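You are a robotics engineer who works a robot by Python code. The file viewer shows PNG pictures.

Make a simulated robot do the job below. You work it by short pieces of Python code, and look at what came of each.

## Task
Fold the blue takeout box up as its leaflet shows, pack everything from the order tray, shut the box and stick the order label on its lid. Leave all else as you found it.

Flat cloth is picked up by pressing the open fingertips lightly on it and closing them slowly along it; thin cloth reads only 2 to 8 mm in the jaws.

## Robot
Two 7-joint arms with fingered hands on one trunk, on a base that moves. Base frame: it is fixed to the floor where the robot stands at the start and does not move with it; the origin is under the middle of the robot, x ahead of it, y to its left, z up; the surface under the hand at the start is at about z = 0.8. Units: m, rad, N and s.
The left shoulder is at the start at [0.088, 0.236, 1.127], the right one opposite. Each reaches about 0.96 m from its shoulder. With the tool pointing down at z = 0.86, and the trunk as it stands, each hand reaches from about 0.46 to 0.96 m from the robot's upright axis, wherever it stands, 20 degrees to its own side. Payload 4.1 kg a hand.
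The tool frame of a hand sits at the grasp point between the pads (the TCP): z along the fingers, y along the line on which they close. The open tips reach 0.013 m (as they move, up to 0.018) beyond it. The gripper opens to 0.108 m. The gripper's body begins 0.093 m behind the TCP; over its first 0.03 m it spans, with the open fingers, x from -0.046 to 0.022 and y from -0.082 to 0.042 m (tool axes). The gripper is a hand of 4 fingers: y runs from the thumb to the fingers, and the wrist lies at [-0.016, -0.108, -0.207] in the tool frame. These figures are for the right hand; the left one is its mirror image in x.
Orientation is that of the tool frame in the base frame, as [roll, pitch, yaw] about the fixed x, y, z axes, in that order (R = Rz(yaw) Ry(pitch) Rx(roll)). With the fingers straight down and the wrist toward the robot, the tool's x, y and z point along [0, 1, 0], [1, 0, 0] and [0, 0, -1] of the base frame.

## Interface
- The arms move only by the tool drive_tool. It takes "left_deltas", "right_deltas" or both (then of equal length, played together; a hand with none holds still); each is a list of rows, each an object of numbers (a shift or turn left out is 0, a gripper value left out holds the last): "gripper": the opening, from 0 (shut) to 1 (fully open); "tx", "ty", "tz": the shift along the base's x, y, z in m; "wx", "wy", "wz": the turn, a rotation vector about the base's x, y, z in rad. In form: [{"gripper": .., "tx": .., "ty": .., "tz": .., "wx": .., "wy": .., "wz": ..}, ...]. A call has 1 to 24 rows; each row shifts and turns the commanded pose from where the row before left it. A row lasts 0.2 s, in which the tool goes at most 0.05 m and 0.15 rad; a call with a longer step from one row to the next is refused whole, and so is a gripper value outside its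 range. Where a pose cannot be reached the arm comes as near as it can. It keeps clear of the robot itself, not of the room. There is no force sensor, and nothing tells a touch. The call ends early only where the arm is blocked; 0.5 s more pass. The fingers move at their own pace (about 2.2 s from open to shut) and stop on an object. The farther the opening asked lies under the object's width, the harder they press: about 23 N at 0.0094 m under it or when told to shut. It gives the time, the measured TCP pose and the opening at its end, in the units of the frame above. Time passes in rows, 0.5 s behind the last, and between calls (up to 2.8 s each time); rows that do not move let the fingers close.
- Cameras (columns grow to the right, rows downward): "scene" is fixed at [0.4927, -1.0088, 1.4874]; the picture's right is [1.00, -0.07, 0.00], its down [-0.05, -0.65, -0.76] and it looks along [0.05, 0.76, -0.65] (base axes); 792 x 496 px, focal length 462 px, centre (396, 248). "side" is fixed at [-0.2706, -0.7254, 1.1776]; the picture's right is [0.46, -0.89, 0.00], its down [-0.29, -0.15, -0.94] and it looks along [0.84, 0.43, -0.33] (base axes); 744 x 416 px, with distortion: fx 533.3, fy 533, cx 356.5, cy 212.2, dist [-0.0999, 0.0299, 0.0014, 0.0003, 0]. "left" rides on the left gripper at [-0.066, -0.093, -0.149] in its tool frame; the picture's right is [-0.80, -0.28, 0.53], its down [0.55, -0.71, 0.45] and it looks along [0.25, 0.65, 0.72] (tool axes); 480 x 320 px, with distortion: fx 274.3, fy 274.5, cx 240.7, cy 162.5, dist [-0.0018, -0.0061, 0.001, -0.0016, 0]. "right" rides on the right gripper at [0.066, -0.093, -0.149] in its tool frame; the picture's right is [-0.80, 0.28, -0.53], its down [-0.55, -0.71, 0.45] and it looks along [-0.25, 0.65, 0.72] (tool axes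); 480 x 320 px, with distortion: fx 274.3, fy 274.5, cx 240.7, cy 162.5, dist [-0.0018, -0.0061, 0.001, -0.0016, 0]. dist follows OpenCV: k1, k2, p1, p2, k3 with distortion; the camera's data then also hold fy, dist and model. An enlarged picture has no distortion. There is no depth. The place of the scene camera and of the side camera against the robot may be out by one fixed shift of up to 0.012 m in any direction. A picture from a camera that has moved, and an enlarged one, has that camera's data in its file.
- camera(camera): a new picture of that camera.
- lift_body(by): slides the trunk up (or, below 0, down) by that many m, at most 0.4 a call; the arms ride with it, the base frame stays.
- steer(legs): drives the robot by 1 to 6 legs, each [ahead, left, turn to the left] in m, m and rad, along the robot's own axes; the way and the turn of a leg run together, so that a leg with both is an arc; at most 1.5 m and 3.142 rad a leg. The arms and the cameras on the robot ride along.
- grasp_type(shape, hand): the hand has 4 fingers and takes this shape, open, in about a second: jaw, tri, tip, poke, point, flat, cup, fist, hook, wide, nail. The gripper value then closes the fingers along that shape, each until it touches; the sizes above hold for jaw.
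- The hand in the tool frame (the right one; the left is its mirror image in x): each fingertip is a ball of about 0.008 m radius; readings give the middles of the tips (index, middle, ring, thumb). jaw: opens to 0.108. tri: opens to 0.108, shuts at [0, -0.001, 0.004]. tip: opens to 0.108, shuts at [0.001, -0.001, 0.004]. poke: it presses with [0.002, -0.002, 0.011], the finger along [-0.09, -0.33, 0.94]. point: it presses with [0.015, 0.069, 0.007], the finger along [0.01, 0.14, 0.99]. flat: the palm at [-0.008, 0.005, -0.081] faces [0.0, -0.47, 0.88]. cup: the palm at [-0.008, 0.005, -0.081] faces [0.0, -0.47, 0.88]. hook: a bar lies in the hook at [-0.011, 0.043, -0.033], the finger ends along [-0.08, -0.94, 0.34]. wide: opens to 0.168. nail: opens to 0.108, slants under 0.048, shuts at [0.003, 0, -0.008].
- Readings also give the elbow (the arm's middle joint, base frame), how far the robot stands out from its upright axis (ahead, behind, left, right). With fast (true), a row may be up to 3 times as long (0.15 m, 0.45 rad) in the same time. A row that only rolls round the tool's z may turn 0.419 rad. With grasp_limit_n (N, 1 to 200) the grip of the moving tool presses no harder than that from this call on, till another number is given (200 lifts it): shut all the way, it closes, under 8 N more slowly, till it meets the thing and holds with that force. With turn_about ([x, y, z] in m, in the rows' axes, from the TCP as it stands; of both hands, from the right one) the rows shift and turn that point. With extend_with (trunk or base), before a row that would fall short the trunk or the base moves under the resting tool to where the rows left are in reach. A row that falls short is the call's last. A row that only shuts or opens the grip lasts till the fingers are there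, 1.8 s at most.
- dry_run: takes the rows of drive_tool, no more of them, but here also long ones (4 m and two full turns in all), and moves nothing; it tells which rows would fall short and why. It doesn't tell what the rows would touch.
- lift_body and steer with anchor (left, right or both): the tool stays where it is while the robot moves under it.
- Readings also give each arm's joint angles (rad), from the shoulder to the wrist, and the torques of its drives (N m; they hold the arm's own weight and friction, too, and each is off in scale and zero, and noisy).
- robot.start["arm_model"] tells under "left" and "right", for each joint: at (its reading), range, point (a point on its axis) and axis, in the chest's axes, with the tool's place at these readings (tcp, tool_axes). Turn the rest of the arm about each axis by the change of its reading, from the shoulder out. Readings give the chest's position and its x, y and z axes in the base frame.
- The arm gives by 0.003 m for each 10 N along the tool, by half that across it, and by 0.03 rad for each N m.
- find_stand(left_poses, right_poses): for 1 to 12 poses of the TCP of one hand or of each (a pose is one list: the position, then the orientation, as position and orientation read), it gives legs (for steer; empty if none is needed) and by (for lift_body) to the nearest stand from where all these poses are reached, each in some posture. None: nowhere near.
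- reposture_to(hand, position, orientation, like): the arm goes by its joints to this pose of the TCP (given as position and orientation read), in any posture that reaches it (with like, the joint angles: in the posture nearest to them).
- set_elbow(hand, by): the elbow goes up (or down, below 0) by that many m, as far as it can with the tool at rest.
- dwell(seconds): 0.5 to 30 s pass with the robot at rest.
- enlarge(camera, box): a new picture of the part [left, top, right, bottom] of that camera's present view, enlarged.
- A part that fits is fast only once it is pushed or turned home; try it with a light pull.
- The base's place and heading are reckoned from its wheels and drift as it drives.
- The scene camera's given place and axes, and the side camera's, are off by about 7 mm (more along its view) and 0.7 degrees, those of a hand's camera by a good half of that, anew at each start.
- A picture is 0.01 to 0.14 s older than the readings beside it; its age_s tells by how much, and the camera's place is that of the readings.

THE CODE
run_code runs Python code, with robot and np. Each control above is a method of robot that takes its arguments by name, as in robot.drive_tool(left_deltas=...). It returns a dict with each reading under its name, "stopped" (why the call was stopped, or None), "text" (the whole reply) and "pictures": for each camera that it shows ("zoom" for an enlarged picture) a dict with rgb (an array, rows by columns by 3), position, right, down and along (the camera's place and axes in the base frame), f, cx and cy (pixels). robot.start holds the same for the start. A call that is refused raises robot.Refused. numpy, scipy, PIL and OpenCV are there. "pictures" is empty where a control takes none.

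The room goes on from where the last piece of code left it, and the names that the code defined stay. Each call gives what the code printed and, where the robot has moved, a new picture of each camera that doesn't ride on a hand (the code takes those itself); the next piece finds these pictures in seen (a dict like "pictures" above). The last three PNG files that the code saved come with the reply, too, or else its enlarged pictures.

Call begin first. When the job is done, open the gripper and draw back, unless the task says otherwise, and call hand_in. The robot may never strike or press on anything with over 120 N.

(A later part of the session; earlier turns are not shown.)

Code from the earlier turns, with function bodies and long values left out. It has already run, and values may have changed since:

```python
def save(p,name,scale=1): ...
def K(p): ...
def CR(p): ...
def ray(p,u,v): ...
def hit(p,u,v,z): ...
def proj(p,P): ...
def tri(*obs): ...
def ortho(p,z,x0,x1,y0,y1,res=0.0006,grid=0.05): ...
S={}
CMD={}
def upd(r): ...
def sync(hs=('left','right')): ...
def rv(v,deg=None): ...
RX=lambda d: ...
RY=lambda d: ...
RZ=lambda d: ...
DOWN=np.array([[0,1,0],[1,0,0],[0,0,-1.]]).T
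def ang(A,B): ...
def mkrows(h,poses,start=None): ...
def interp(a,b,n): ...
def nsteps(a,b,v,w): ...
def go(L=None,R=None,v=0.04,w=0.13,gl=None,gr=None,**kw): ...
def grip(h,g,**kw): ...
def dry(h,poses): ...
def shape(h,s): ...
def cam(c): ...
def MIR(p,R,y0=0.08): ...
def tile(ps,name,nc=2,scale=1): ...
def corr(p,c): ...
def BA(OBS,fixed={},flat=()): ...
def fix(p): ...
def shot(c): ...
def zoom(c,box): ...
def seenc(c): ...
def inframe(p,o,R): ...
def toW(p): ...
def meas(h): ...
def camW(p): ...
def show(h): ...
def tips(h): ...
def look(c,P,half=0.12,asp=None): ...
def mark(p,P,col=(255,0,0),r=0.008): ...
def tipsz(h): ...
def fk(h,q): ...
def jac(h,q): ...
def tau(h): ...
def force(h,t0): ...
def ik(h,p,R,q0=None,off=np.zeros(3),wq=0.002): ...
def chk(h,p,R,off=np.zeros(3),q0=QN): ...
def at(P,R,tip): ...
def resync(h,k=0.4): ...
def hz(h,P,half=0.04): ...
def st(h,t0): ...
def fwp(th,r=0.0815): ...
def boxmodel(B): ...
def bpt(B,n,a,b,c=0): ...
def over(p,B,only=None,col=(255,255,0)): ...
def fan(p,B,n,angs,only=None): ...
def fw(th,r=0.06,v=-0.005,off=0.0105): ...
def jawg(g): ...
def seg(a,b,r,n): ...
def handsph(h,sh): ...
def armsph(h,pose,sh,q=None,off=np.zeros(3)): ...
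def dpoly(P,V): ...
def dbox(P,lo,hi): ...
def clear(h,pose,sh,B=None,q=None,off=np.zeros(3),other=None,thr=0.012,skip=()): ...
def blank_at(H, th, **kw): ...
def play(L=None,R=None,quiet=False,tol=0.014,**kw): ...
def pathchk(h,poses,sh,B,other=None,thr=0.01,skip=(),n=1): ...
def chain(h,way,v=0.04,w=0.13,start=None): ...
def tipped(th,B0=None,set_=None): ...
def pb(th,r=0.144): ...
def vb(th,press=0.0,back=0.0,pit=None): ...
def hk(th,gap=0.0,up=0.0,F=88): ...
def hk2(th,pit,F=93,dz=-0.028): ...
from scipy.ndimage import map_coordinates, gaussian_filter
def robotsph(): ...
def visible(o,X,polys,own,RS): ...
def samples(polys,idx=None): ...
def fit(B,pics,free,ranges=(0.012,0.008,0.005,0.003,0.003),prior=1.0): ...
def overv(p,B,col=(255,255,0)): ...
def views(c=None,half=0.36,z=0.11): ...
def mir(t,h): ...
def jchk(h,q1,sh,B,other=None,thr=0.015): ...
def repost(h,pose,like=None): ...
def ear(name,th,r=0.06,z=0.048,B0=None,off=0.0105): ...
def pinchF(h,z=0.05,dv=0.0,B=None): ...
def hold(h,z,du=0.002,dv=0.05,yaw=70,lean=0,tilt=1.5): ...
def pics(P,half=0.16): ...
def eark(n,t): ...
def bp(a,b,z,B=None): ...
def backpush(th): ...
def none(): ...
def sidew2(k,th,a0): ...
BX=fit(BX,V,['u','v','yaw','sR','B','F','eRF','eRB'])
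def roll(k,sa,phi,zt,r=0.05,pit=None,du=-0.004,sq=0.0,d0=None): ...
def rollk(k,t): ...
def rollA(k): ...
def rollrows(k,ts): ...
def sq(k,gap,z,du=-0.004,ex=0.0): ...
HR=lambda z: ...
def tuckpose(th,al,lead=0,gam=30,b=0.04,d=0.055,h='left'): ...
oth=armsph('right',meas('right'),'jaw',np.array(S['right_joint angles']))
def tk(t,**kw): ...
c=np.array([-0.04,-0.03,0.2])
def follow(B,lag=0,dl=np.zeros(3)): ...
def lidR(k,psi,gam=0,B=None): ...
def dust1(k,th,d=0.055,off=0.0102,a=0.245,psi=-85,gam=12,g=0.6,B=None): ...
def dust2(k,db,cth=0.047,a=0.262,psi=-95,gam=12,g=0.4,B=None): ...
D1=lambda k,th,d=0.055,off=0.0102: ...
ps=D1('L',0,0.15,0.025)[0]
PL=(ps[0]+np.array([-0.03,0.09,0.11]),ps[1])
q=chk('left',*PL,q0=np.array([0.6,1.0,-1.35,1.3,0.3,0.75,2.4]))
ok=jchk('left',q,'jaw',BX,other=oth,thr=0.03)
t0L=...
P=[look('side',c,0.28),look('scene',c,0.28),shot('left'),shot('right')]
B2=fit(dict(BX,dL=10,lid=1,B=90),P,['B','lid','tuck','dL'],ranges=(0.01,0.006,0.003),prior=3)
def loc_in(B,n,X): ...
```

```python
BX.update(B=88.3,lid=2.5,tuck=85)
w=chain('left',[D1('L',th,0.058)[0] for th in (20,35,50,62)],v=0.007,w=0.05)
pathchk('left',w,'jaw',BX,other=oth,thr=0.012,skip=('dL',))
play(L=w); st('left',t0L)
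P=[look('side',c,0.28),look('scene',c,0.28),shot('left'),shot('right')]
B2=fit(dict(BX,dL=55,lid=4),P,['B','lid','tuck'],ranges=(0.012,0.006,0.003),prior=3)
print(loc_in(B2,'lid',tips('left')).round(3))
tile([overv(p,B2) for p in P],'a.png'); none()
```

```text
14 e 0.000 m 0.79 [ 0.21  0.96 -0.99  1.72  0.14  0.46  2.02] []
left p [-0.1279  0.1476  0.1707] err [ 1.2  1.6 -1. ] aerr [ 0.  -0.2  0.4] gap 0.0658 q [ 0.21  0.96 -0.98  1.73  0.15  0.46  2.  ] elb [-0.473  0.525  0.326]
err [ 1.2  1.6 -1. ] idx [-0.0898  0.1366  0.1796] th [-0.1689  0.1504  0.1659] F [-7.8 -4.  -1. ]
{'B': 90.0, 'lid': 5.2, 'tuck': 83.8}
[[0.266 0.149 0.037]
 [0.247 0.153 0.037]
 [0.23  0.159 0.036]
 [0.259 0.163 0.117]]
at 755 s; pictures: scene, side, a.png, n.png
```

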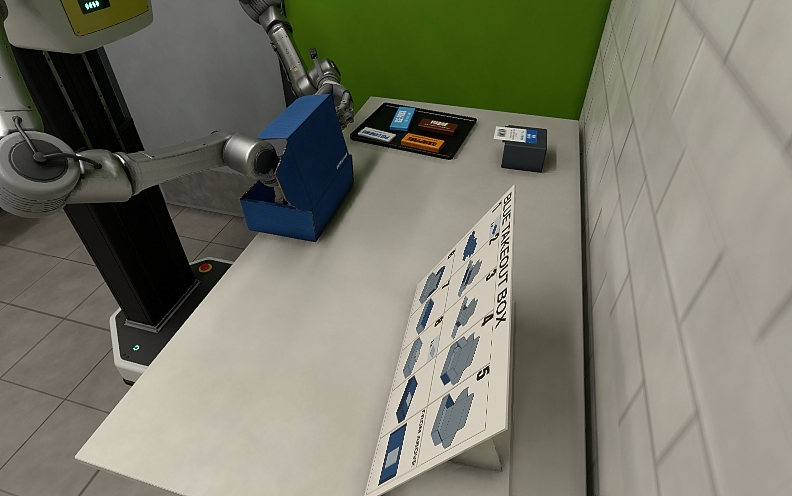

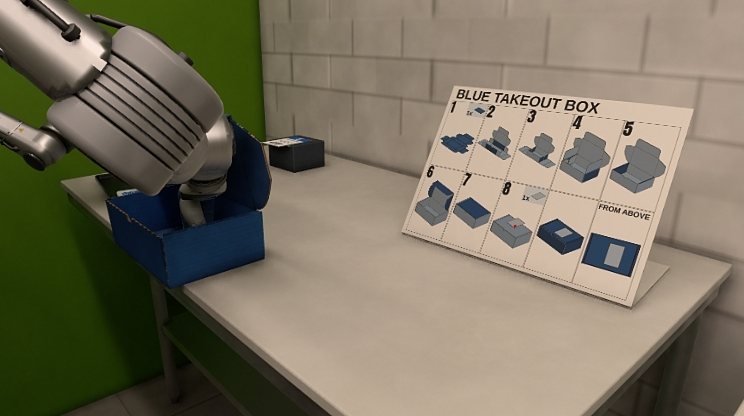

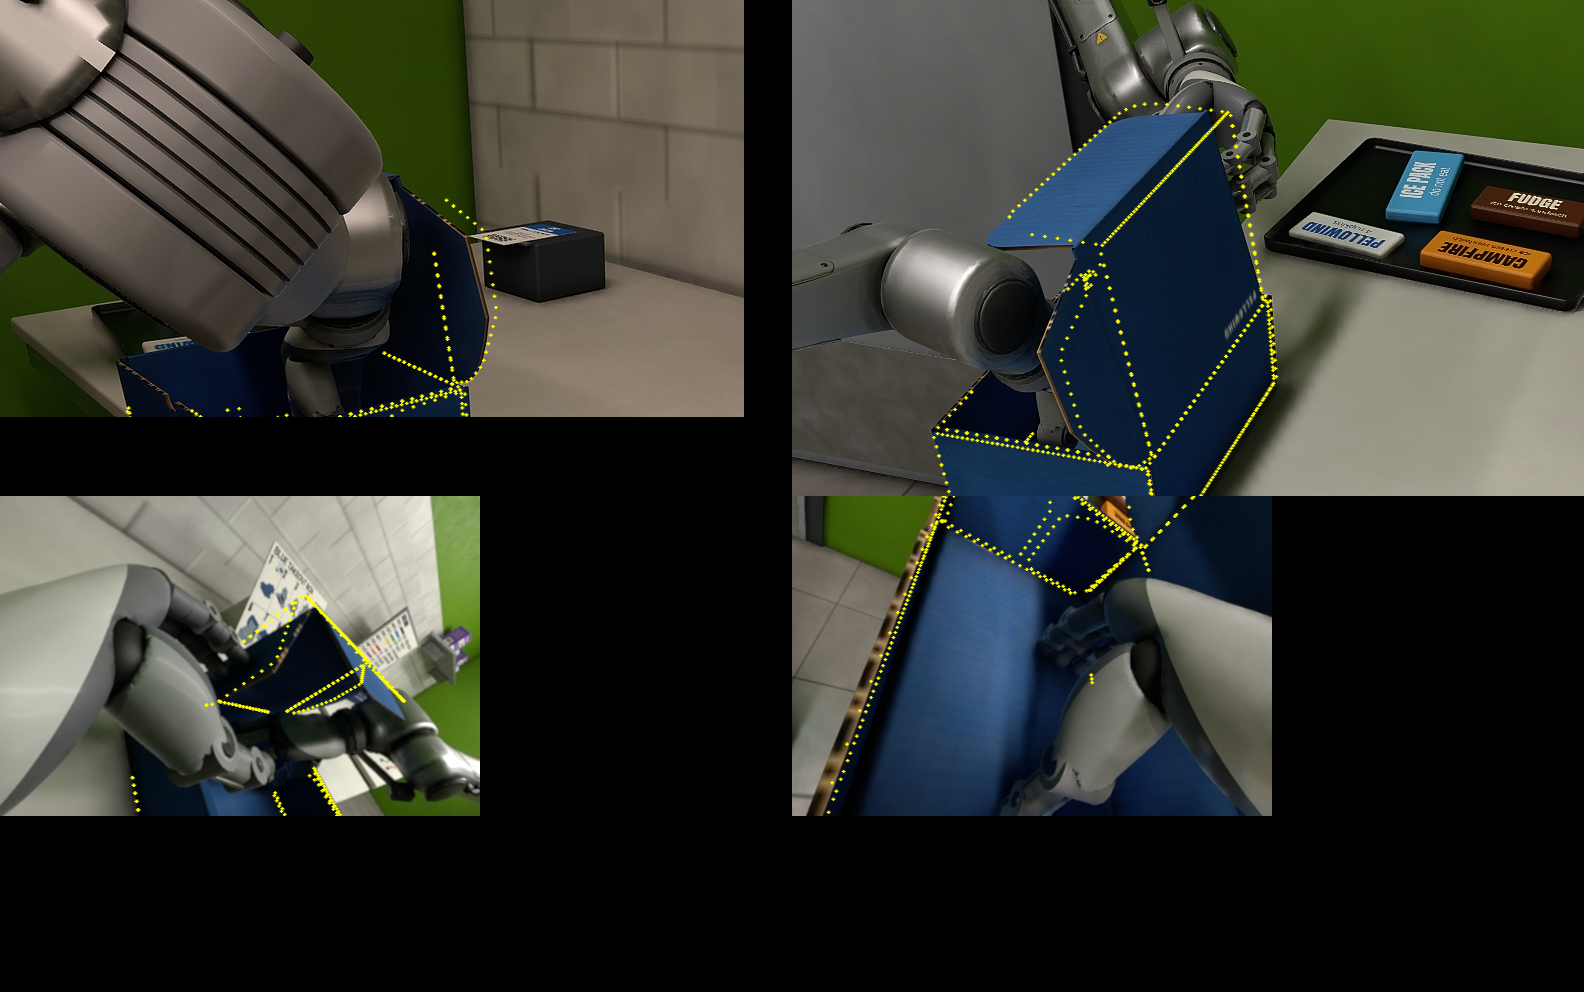

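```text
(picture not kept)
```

```python
B2=fit(dict(BX,B=90,dL=48,lid=11),P,['B','lid','tuck','dL'],ranges=(0.008,0.005,0.003),prior=3)
print(loc_in(B2,'dL',tips('left')).round(3))
print(clear('right',meas('right'),'jaw',B2,np.array(S['right_joint angles']),thr=0.03,skip=('base','table','sR','tR','iR','eRF','eRB')))
tile([overv(p,B2) for p in P],'a.png'); none()
```

```text
{'B': 89.5, 'lid': 12.4, 'tuck': 85.8, 'dL': 48.9}
[[ 0.27   0.157 -0.009]
 [ 0.251  0.161 -0.01 ]
 [ 0.234  0.166 -0.014]
 [ 0.273  0.226  0.033]]
['f2-B 16', 'palm-B 23', 'f2-lid 23', 'palm-lid 17', 'wrist-lid 19', 'fore-lid 26', 'wrist-tuck -11', 'fore-tuck -5', 'wrist-dR 9', 'fore-dR 17']
at 755 s; pictures: a.png, n.png
```

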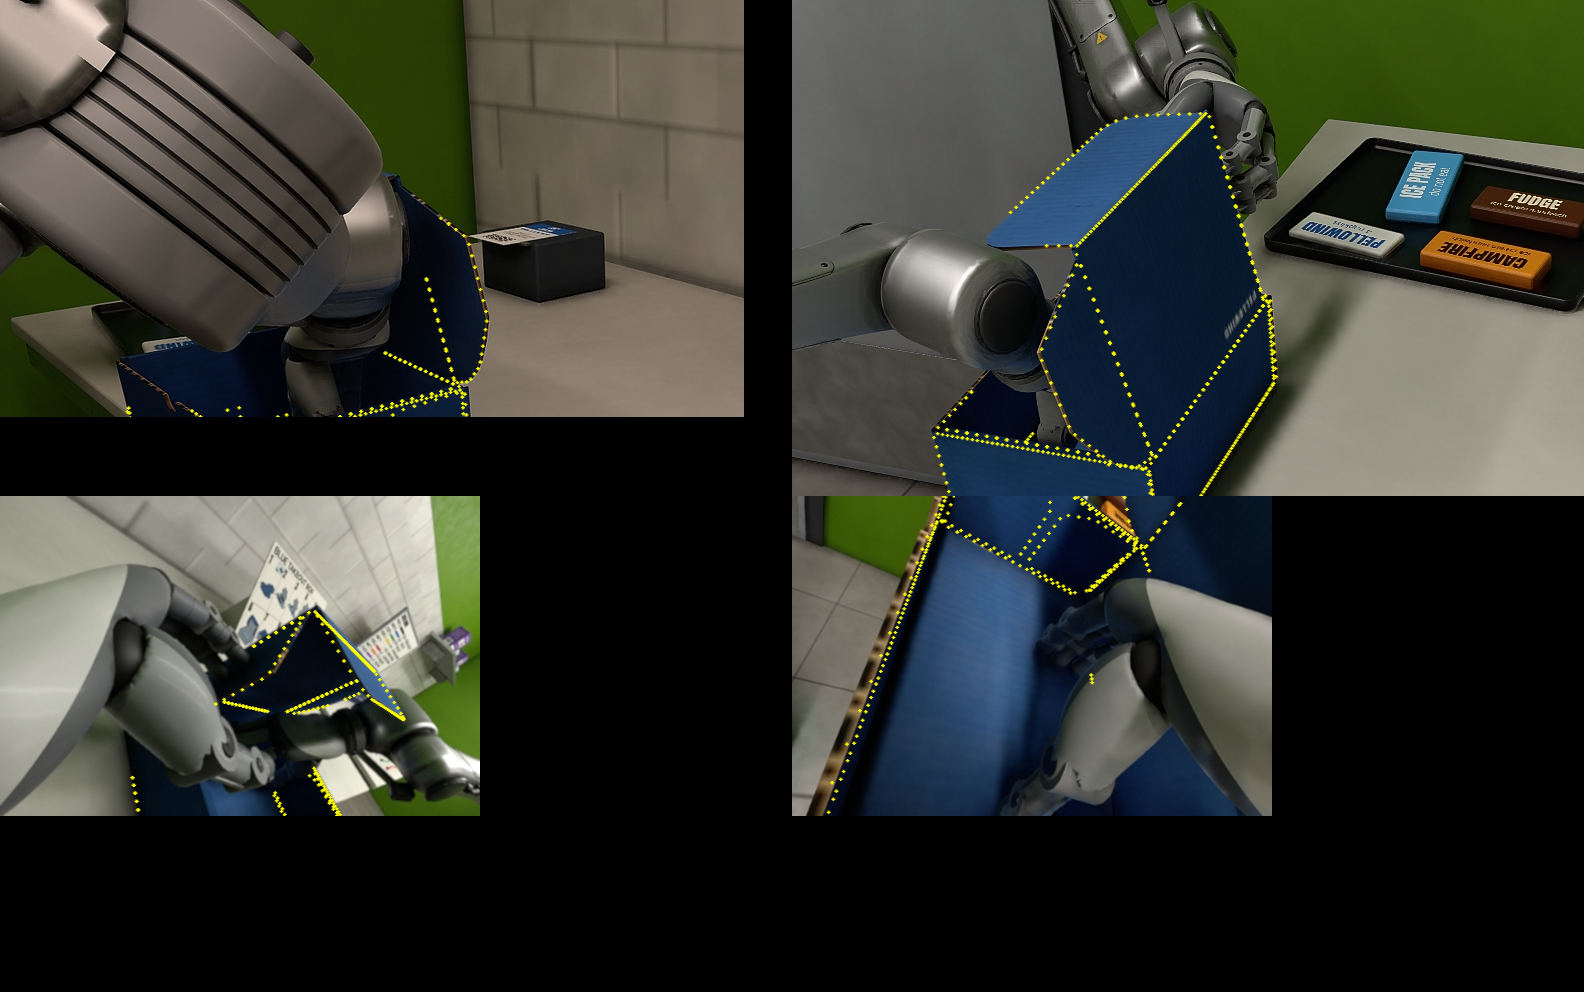

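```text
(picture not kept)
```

```python
p0,R0=CMD['left']
w=chain('left',[(p0+np.array([-0.006,-0.014,0]),R0),(p0+np.array([-0.008,-0.028,0]),R0),(p0+np.array([-0.006,-0.044,0]),R0)],v=0.005)
play(L=w); st('left',t0L)
def snap(c=np.array([-0.04,-0.03,0.2]),half=0.28): return [look('side',c,half),look('scene',c,half),shot('left'),shot('right')]
def score(B,P):
    polys=boxmodel(B)[0]; X,E,idx=samples(polys); own=np.array([i[0] for i in idx]); RS=robotsph(); s=0
    for p in P:
        if 'G' not in p:
            g=gaussian_filter(np.log(np.asarray(p['rgb']).astype(float)+12),(1.5,1.5,0)); p['G']=g
        g=p['G']; uv=proj(p,X); e=proj(p,X+E*0.01)-uv; n=np.stack([-e[:,1],e[:,0]],1); n/=np.linalg.norm(n,axis=1)[:,None]+1e-9
        ok=visible(p['position'],X,polys,own,RS)&(uv[:,0]>5)&(uv[:,0]<g.shape[1]-5)&(uv[:,1]>5)&(uv[:,1]<g.shape[0]-5)
        f=lambda Q:np.stack([map_coordinates(g[:,:,c_],[Q[:,1],Q[:,0]],order=1,mode='nearest') for c_ in range(3)],-1)
        s+=np.clip(np.linalg.norm(f(uv[ok]+2*n[ok])-f(uv[ok]-2*n[ok]),axis=1),0,0.7).sum()
    return s
def scan(B,P,name,vals):
    sc=[score(dict(B,**{name:float(v)}),P) for v in vals]; j=int(np.argmax(sc)); return dict(B,**{name:float(vals[j])})
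P=snap()
B2=scan(dict(B2,dL=95),P[:2],'lid',np.arange(-12,20,1.5)); print(B2['lid'])
B2=fit(B2,P,['B','lid','tuck'],ranges=(0.006,0.003),prior=3)
print(loc_in(B2,'lid',tips('left')).round(3))
tile([overv(p,B2) for p in P],'a.png'); none()
```

```text
left p [-0.1357  0.103   0.172 ] err [-0.6  1.   0.3] aerr [-0.1 -0.3  0.2] gap 0.0648 q [ 0.2   0.89 -0.98  1.78  0.14  0.35  1.98] elb [-0.472  0.506  0.302]
err [-0.6  1.   0.3] idx [-0.0986  0.091   0.1811] th [-0.1767  0.106   0.1672] F [-5.7 -5.7 -2. ]
4.5
{'B': 88.7, 'lid': 5.4, 'tuck': 85.1}
[[0.267 0.103 0.05 ]
 [0.249 0.108 0.049]
 [0.231 0.114 0.048]
 [0.259 0.119 0.129]]
at 760 s; pictures: scene, side, a.png, n.png
```

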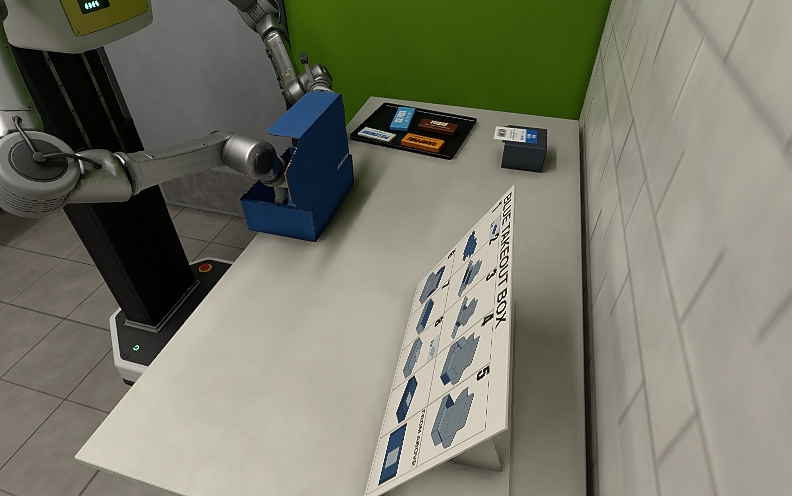

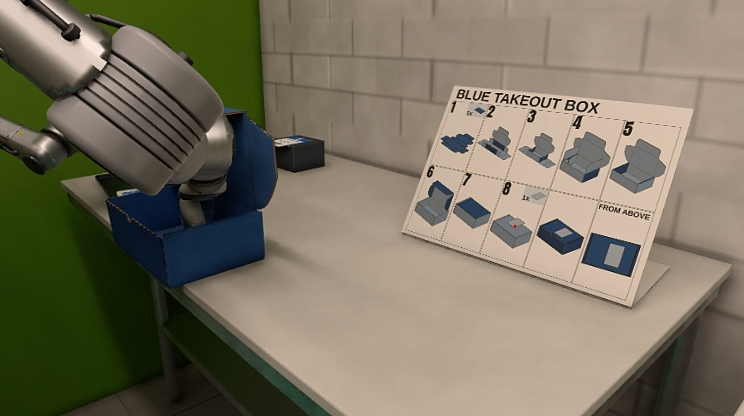

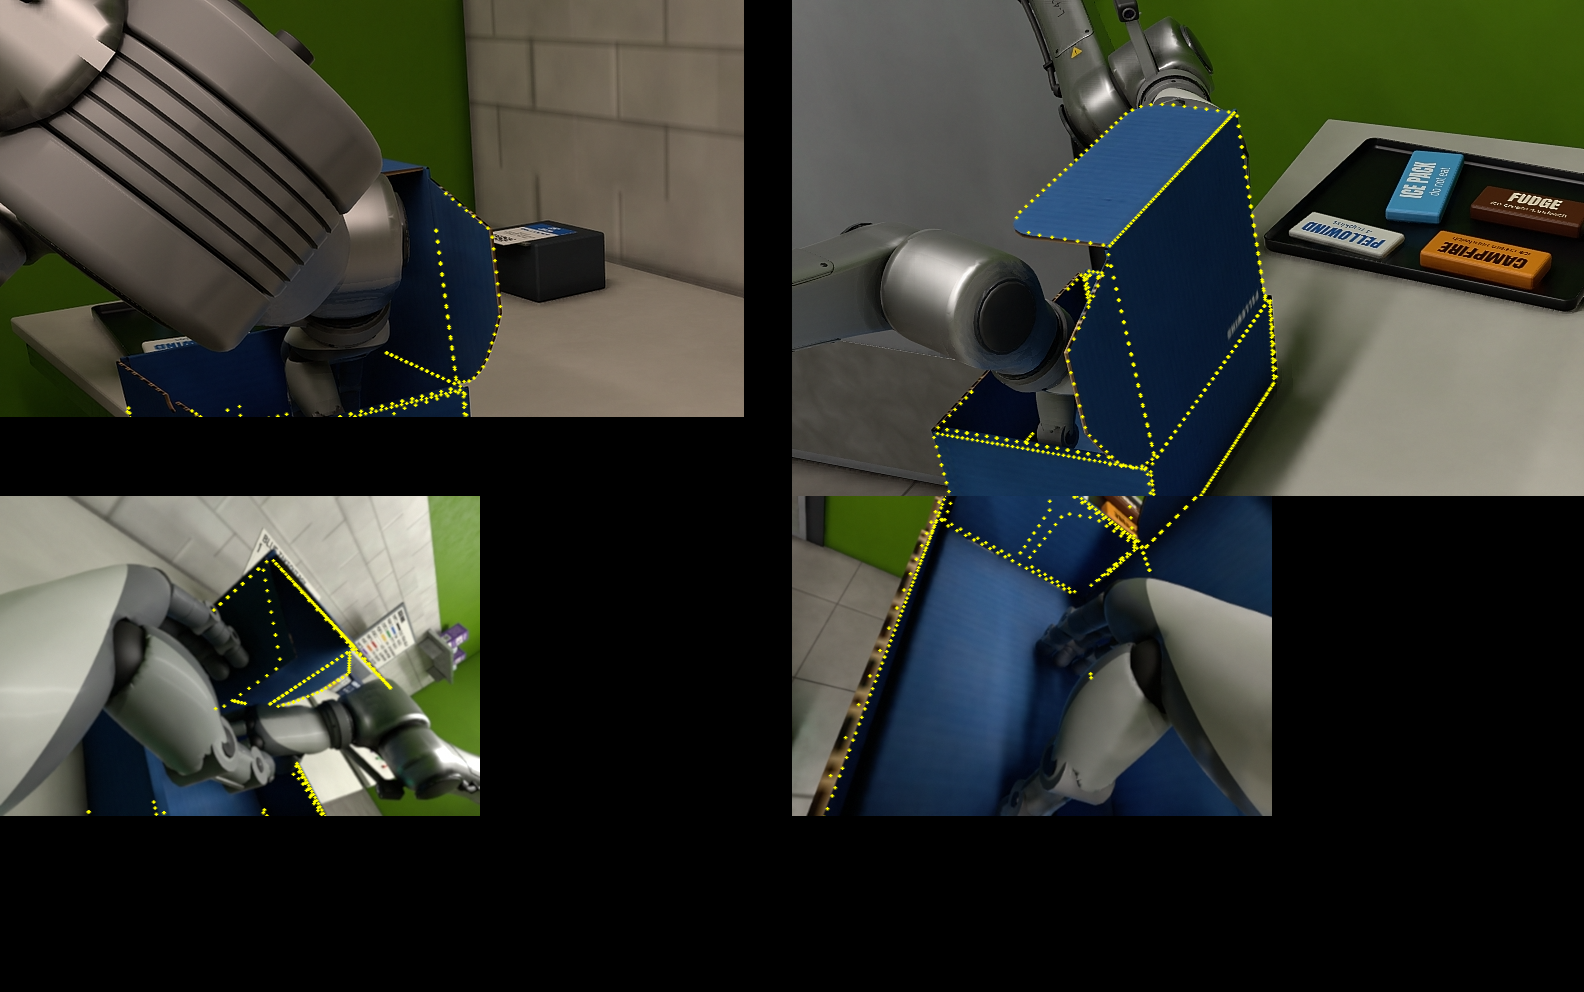

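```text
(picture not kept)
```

```python
def flapang(k,B):
    s=1 if k=='L' else -1; h='left' if s>0 else 'right'; L=loc_in(B,'lid',tips(h))[:3]; out=[]
    for a,b,c_ in L:
        db=s*b-0.114; r=np.hypot(db,c_); out.append((round(np.degrees(np.arctan2(c_,db)+np.arcsin(0.0098/r)),1),round(r,3)))
    return out
print(flapang('L',B2))
p0,R0=CMD['left']
play(L=chain('left',[(p0+np.array([0.006,-0.013,0]),R0)],v=0.003)); st('left',t0L)
P=snap()
B2=scan(dict(B2,dL=126),P[:2],'lid',np.arange(-12,12,1.5))
B2=fit(B2,P,['B','lid','tuck'],ranges=(0.006,0.003),prior=3); print(flapang('L',B2))
P[3]=hz('left',bpt(B2,'dL',0.27,0.17),0.08)
tile([overv(p,B2) for p in P[:3]]+[P[3]],'a.png'); none()
```

```text
[(np.float64(113.1), np.float64(0.051)), (np.float64(108.6), np.float64(0.049)), (np.float64(102.0), np.float64(0.048))]
left p [-0.13    0.0894  0.1709] err [-0.9  0.5 -0.8] aerr [-0.1 -0.3  0.2] gap 0.0649 q [ 0.22  0.87 -0.99  1.78  0.14  0.33  1.98] elb [-0.465  0.499  0.299]
err [-0.9  0.5 -0.8] idx [-0.0909  0.0788  0.18  ] th [-0.171   0.0924  0.1661] F [-5.6 -6.7 -2.6]
{'B': 88.5, 'lid': 1.8, 'tuck': 85.5}
[(np.float64(125.5), np.float64(0.054)), (np.float64(122.7), np.float64(0.053)), (np.float64(118.1), np.float64(0.048))]
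at 766 s; pictures: scene, side, a.png, n.png
```

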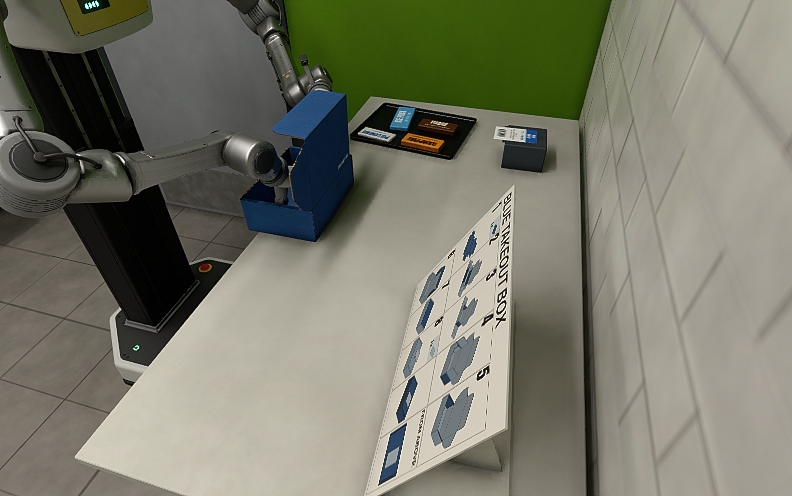

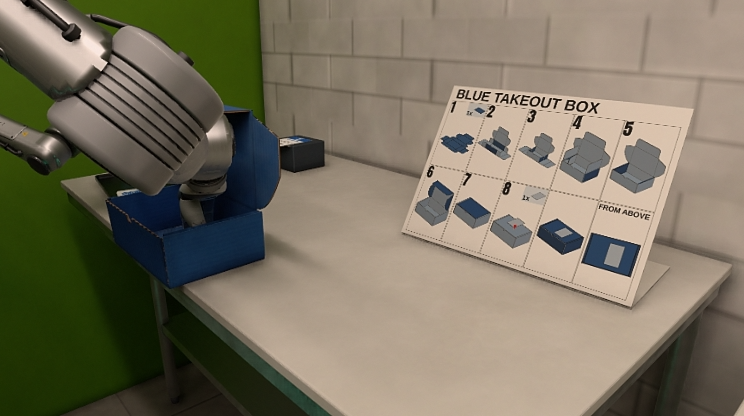

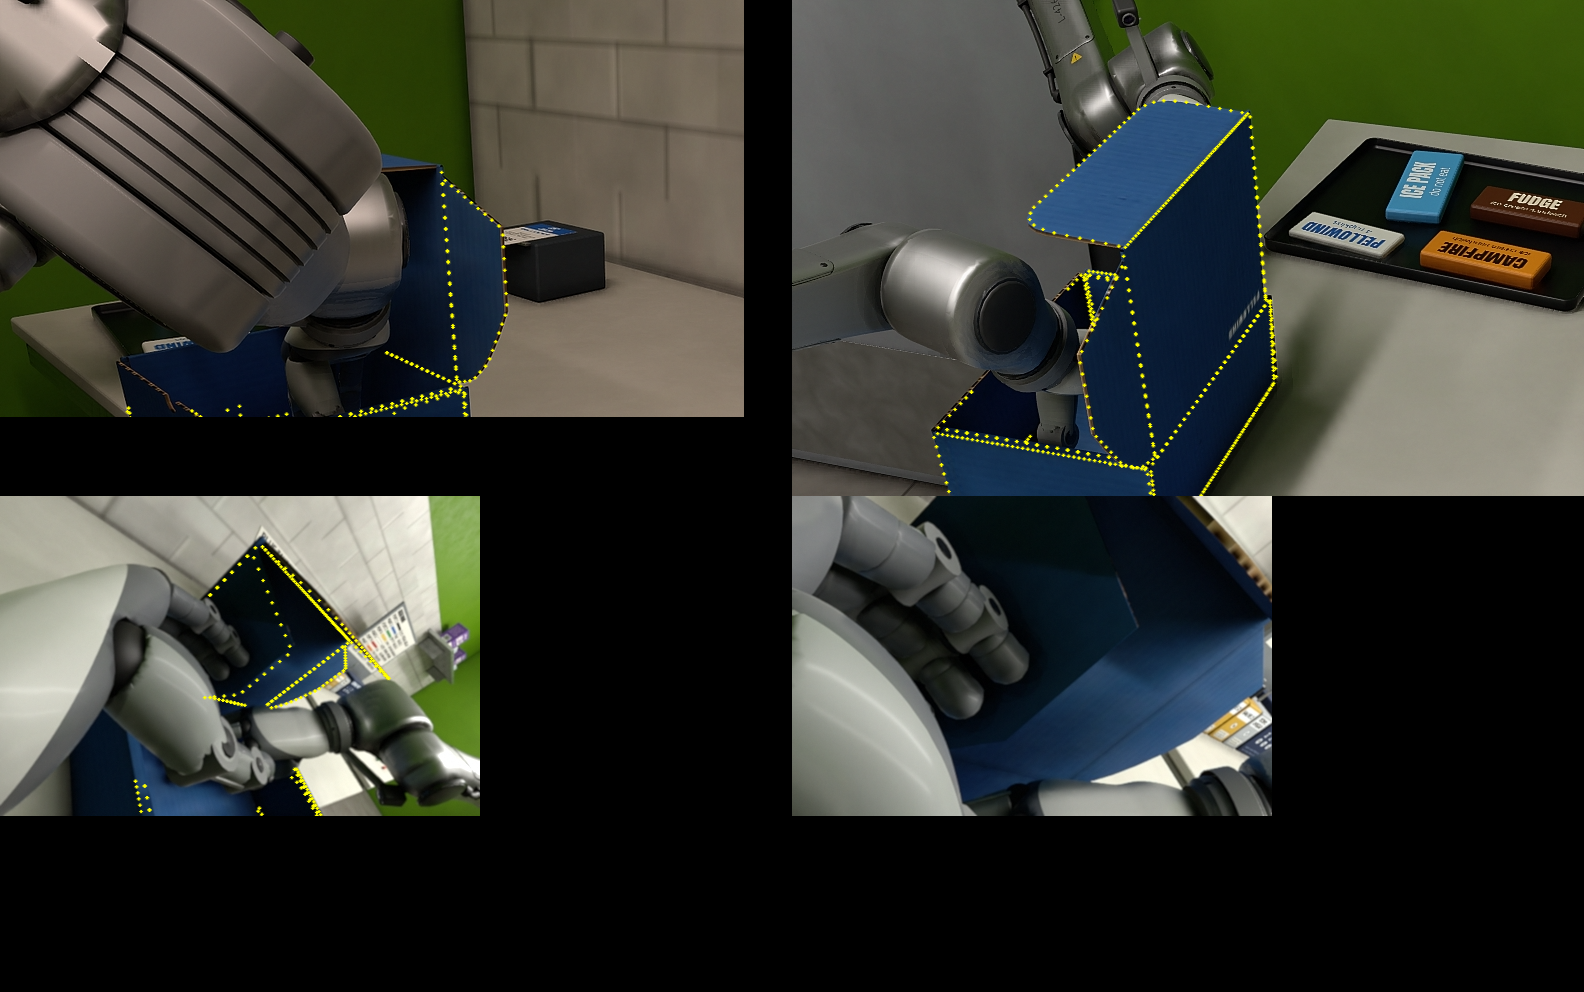

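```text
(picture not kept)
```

```python
p0,R0=CMD['left']
play(L=chain('left',[(p0+np.array([0.0045,-0.004,0]),R0)],v=0.003))
P=snap(); B2=fit(dict(B2,dL=130,lid=0),P,['B','lid','tuck'],ranges=(0.006,0.003),prior=3); print(flapang('L',B2))
PUSH=CMD['left']
play(L=chain('left',[(p0+np.array([-0.004,0.015,0]),R0),(p0+np.array([-0.006,0.07,0]),R0)],v=0.007))
P=snap()
B2=scan(dict(B2,dL=90),P[:2],'lid',np.arange(-12,12,1.5))
B2=scan(B2,P[2:],'dL',np.arange(70,105,2)); print(B2['dL'])
B2=fit(B2,P,['B','lid','tuck','dL'],ranges=(0.005,0.003),prior=3)
tile([overv(p,B2) for p in P],'a.png'); none()
```

```text
left p [-0.1234  0.0838  0.1711] err [ 1.2 -1.2 -0.6] aerr [-0.  -0.3  0.2] gap 0.067 q [ 0.23  0.86 -1.    1.77  0.14  0.32  1.98] elb [-0.459  0.495  0.299]
{'B': 88.4, 'lid': -0.9, 'tuck': 86.2}
[(np.float64(132.3), np.float64(0.056)), (np.float64(131.0), np.float64(0.054)), (np.float64(126.3), np.float64(0.047))]
left p [-0.1341  0.1592  0.1729] err [1.1 0.3 1.2] aerr [-0.1 -0.3  0.1] gap 0.0655 q [ 0.2   1.   -0.99  1.74  0.18  0.48  1.99] elb [-0.478  0.531  0.336]
96.0
{'B': 88.6, 'lid': 0.7, 'tuck': 86.2, 'dL': 97.7}
at 774 s; pictures: scene, side, a.png, n.png
```

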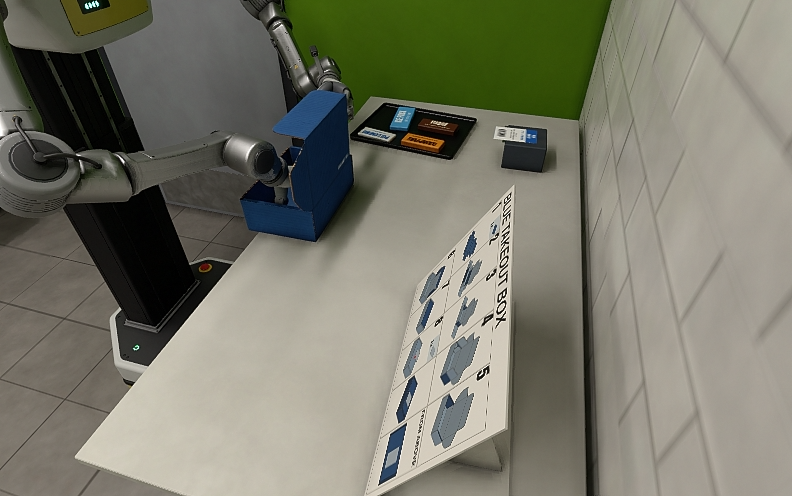

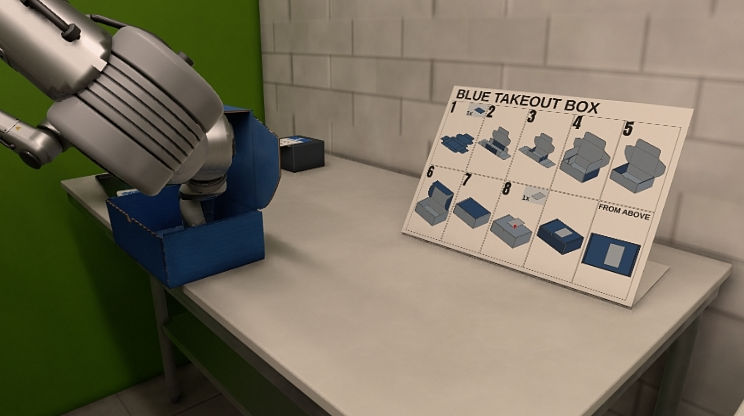

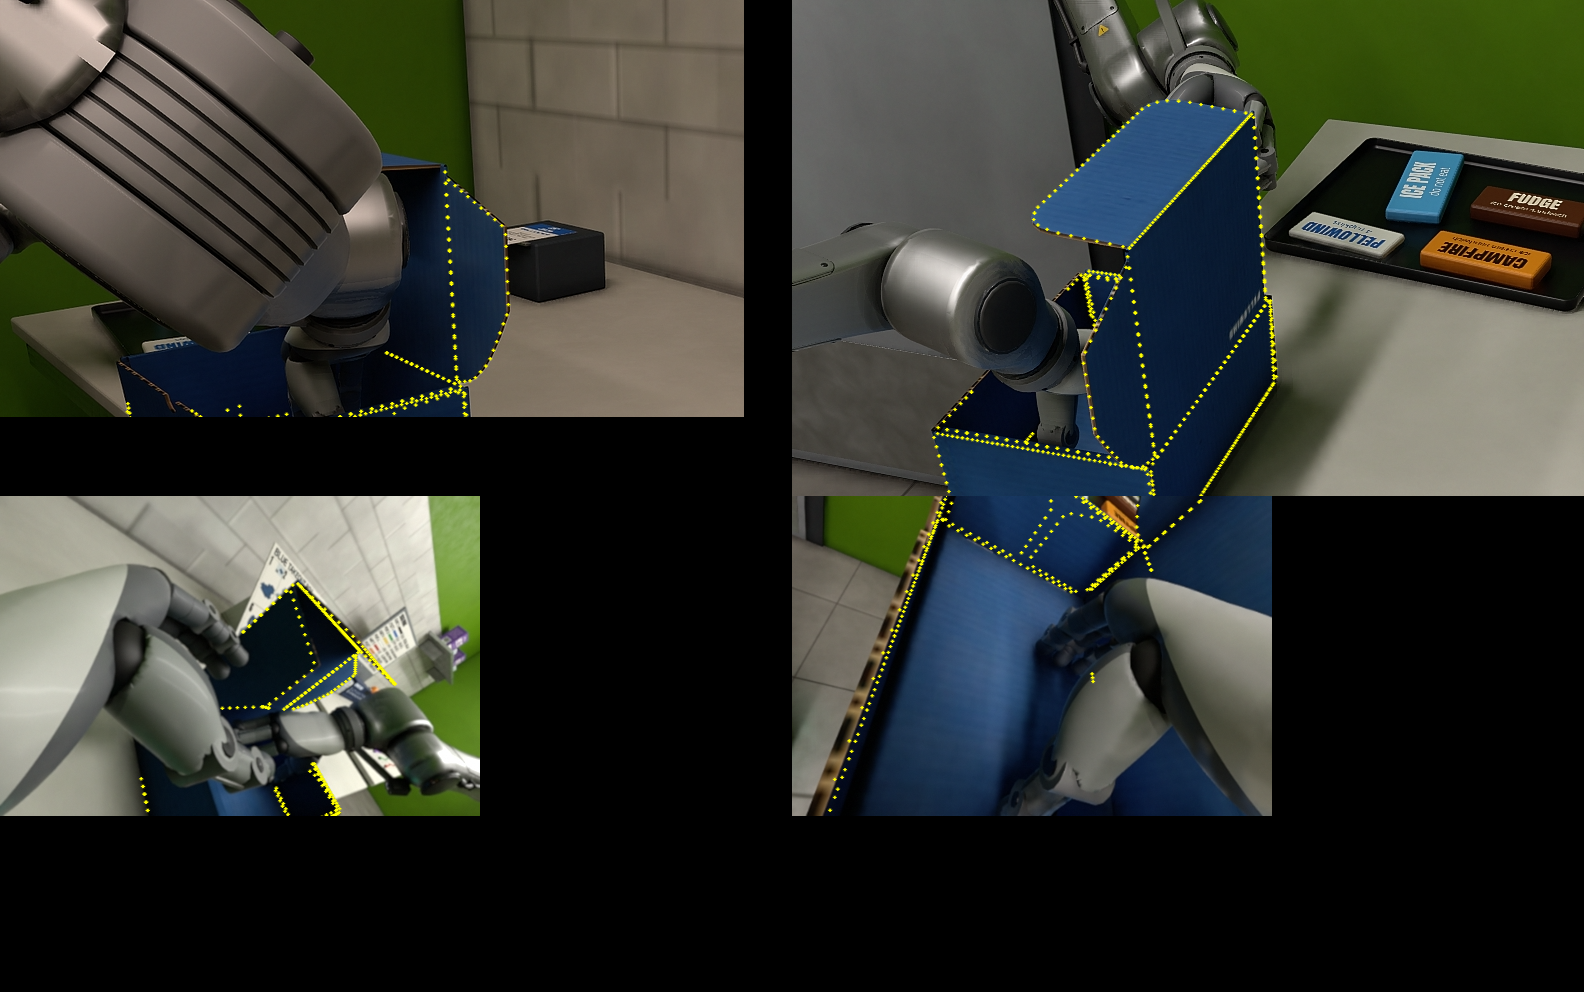

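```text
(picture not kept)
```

```python
BX.update(B=88.6,lid=0.7,tuck=86,dL=96)
pl=CMD['left']
play(L=chain('left',[(pl[0]+np.array([-0.01,0.15,0.08]),pl[1])]))
wR=chain('right',[HR(0.024)],v=0.008)+chain('right',[hold('right',0.028,-0.04,0.039,72),hold('right',0.10,-0.046,0.039,72),hold('right',0.125,-0.06,0.07,72),hold('right',0.135,-0.07,0.2,72),hold('right',0.15,-0.06,0.29,72)],v=0.02,start=HR(0.024))
pathchk('right',wR,'jaw',BX,thr=0.012,skip=('eRF','eRB','base','table'))
```

```text
left p [-0.1457  0.3083  0.2523] err [-0.6 -0.7  0.6] aerr [-0.1 -0.2  0. ] gap 0.0655 q [ 0.16  1.34 -0.93  1.73  0.26  0.78  2.1 ] elb [-0.507  0.591  0.446]
0 e 0.000 m 0.73 [ 0.62  0.67 -1.26  1.79  0.81 -0.67 -0.02] ['th-sR 12', 'th-iR 5']
1 e 0.000 m 0.71 [ 0.62  0.68 -1.26  1.81  0.81 -0.69 -0.01] ['wrist-tuck 9', 'th-tR 12', 'th-iR 6']
2 e 0.000 m 0.69 [ 0.62  0.68 -1.26  1.83  0.81 -0.7  -0.  ] ['wrist-tuck 6', 'fore-tuck 11', 'th-tR 10', 'th-iR 7']
3 e 0.000 m 0.64 [ 0.59  0.69 -1.25  1.87  0.76 -0.72  0.03] ['th-tR 9', 'th-iR 7']
4 e 0.000 m 0.60 [ 0.56  0.7  -1.25  1.91  0.71 -0.74  0.06] ['th-tR 9', 'th-iR 7']
5 e 0.000 m 0.56 [ 0.53  0.71 -1.25  1.95  0.67 -0.75  0.08] ['th-tR 8', 'th-iR 7']
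6 e 0.000 m 0.51 [ 0.54  0.73 -1.24  2.    0.67 -0.79  0.1 ] ['th-tR 10', 'th-iR 7']
7 e 0.000 m 0.46 [ 0.55  0.74 -1.22  2.05  0.68 -0.82  0.12] ['th-tR 7', 'th-iR 7']
8 e 0.000 m 0.42 [ 0.57  0.76 -1.21  2.1   0.69 -0.85  0.15] ['th-tR 10', 'th-iR 10']
24 e 0.000 m 0.27 [ 0.59  1.46 -1.17  2.25  1.43 -0.5  -0.46] []
at 777 s; pictures: scene, side
```

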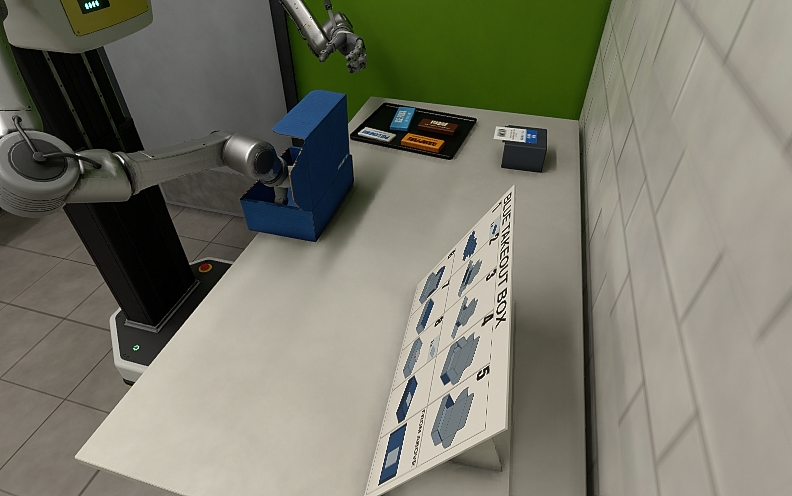

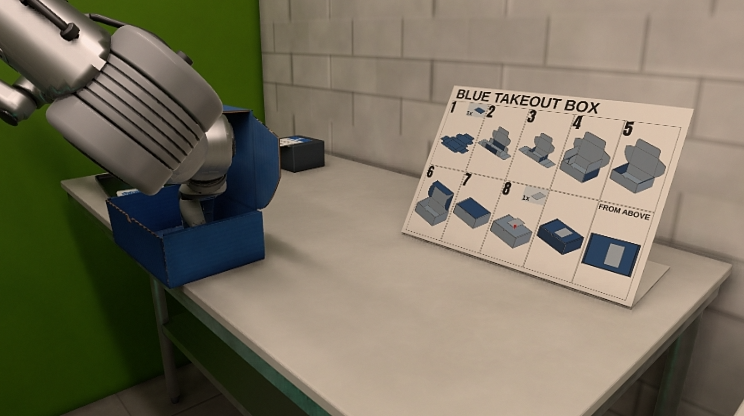

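```python
pr=CMD['right']; play(R=chain('right',[(pr[0]+np.array([0,0,0.019]),pr[1])],v=0.007))
wR=chain('right',[hold('right',0.028,-0.04,0.039,72),hold('right',0.10,-0.046,0.039,72),hold('right',0.125,-0.06,0.07,72),hold('right',0.135,-0.07,0.2,72),hold('right',0.16,-0.04,0.33,72)],v=0.02)
play(R=wR)
PL=(np.array([-0.13,0.27,0.2]),RZ(-25)@DOWN)
q=chk('left',*PL,q0=np.array([0.5,0.7,-0.8,2.1,0.6,-1.1,0.6]))
ok=jchk('left',q,'jaw',BX,thr=0.03); print(ok)
P=snap(); B2=fit(BX,P,['u','v','yaw','B','F','lid','tuck','dL'],ranges=(0.006,0.003),prior=2)
tile([overv(p,B2) for p in P],'a.png'); none()
```

```text
right p [-0.1146 -0.0518  0.0229] err [ 0.3  1.9 -1.1] aerr [-0.1 -0.  -0. ] gap 0.1041 q [ 0.62  0.69 -1.25  1.84  0.79 -0.7   0.  ] elb [-0.316 -0.445  0.315]
right p [-0.1655 -0.3437  0.1611] err [-1.  -0.9  1.1] aerr [0.  0.  0.1] gap 0.1041 q [ 0.61  1.52 -1.14  2.17  1.71 -0.52 -0.71] elb [-0.432 -0.62   0.546]
left e 0.0000 m 0.16 [ 0.21  1.1  -0.6   2.35  0.63 -1.1   0.63] elb [-0.47  0.56  0.38] wr [-0.22  0.33  0.41]
True
{'u': -0.1254, 'v': -0.011, 'yaw': 0.6, 'B': 89.5, 'F': 87.4, 'lid': -0.2, 'tuck': 86.3, 'dL': 99.4}
at 786 s; pictures: scene, side, a.png, n.png
```

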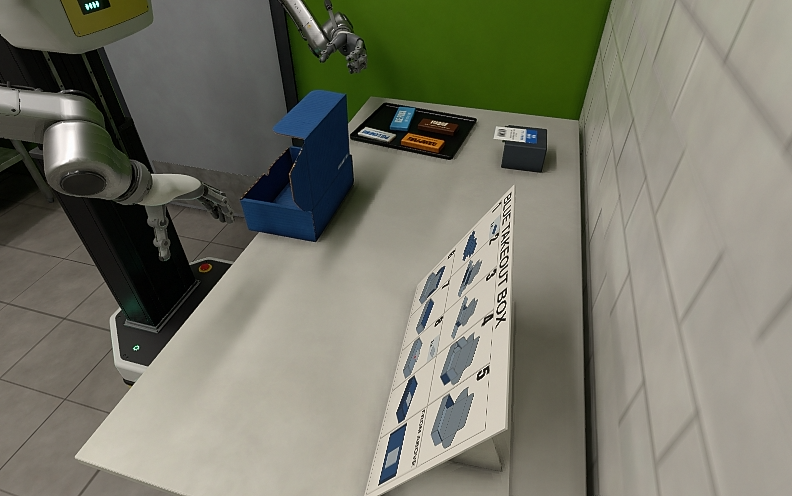

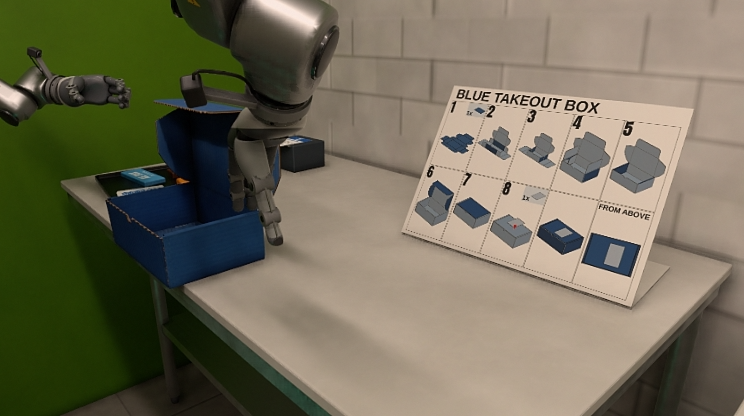

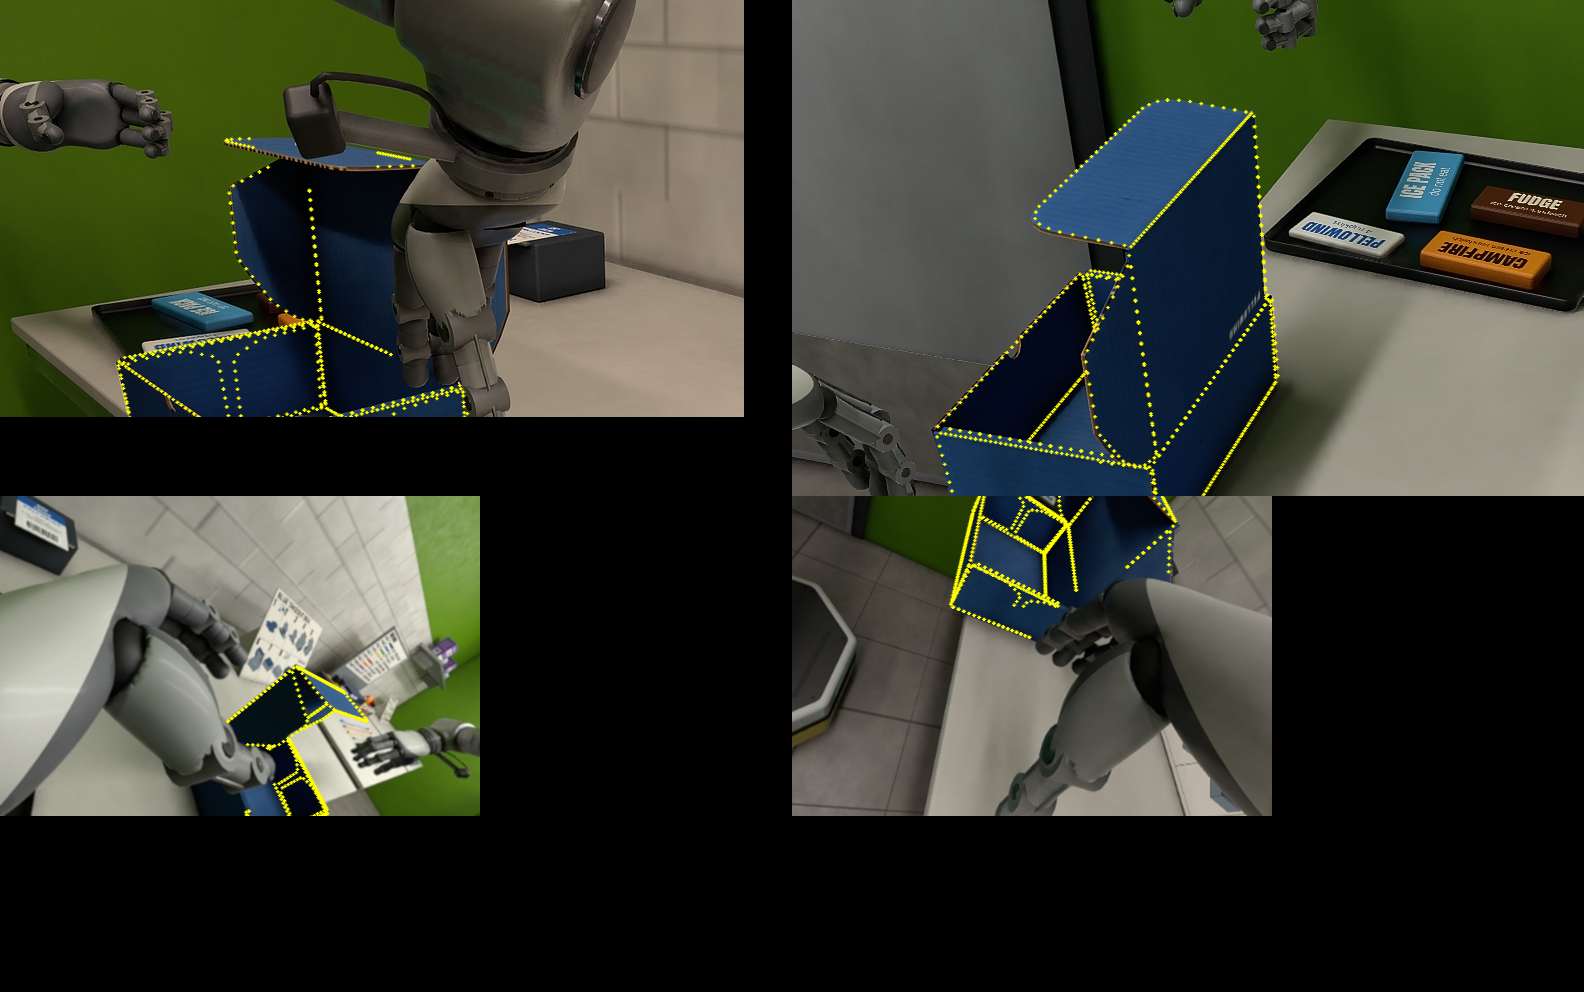

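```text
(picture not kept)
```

```python
BX.update(u=-0.1258,v=-0.0118,yaw=0.5,B=89,F=87.5,lid=0.2,tuck=86,dL=98)
PL=(np.array([-0.13,0.27,0.15]),RZ(-35)@DOWN)
q=chk('left',*PL,q0=np.array([0.5,0.7,-0.8,2.1,0.6,-1.1,0.6]))
ok=jchk('left',q,'jaw',BX,thr=0.03); print(ok)
HL=lambda z,du=-0.004:hold('left',z,du,0.012,35)
if ok:
    repost('left',PL,q); grip('left',1.0)
    w=chain('left',[(np.array([-0.185,0.2,0.125]),PL[1]),HL(0.12,-0.06),HL(0.11,-0.012),HL(0.06),HL(0.03)],v=0.025)
    pathchk('left',w,'jaw',BX,thr=0.015,skip=('base','table'))
    print(clear('left',HL(0.016),'jaw',dict(BX,lid=14,dR=125),q=chk('left',*HL(0.016),q0=q),thr=0.03,skip=('base','table')))
```

```text
left e 0.0000 m 0.28 [ 0.22  1.12 -0.7   2.24  0.69 -0.9   0.43] elb [-0.47  0.56  0.38] wr [-0.21  0.35  0.36]
True
left p [-0.1301  0.2707  0.1501] err [-0.1  0.7  0.1] aerr [0.  0.2 0.2] gap 0.0655 q [ 0.21  1.12 -0.7   2.25  0.69 -0.91  0.44] elb [-0.475  0.56   0.384]
left p [-0.1301  0.2706  0.15  ] err [-0.1  0.6  0. ] aerr [0.  0.2 0.2] gap 0.1056 q [ 0.21  1.12 -0.7   2.25  0.69 -0.91  0.44] elb [-0.475  0.561  0.383]
6 e 0.000 m 0.19 [ 0.19  0.78 -0.88  2.33  0.28 -1.19  0.59] ['f0-dL 14', 'f1-dL 6']
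7 e 0.000 m 0.20 [ 0.21  0.72 -0.92  2.32  0.24 -1.23  0.6 ] ['f1-dL 5', 'f2-dL -4']
8 e 0.000 m 0.21 [ 0.23  0.66 -0.95  2.3   0.2  -1.26  0.62] ['f2-dL 5']
16 e 0.000 m 0.53 [ 0.34  0.42 -1.02  1.98  0.14 -1.2   0.63] ['f2-B 14', 'f2-lid 12']
17 e 0.000 m 0.58 [ 0.34  0.42 -1.03  1.94  0.12 -1.15  0.63] ['f2-B 9', 'f2-lid 9']
18 e 0.000 m 0.62 [ 0.32  0.41 -1.03  1.9   0.11 -1.11  0.63] ['f2-B 9', 'f2-lid 11']
19 e 0.000 m 0.66 [ 0.31  0.4  -1.04  1.86  0.1  -1.07  0.62] ['f2-B 9', 'f2-lid 13']
left e 0.0000 m 0.70 [ 0.28  0.38 -1.02  1.82  0.08 -1.04  0.59] elb [-0.43  0.34  0.21] wr [-0.21  0.08  0.22]
['th-F 20', 'f1-B 18', 'f2-B 8', 'f1-lid 29', 'f2-lid 20', 'wrist-tuck 5', 'fore-tuck 10', 'palm-dL 30', 'wrist-dL 13', 'fore-dL 26']
at 791 s; pictures: scene, side
```

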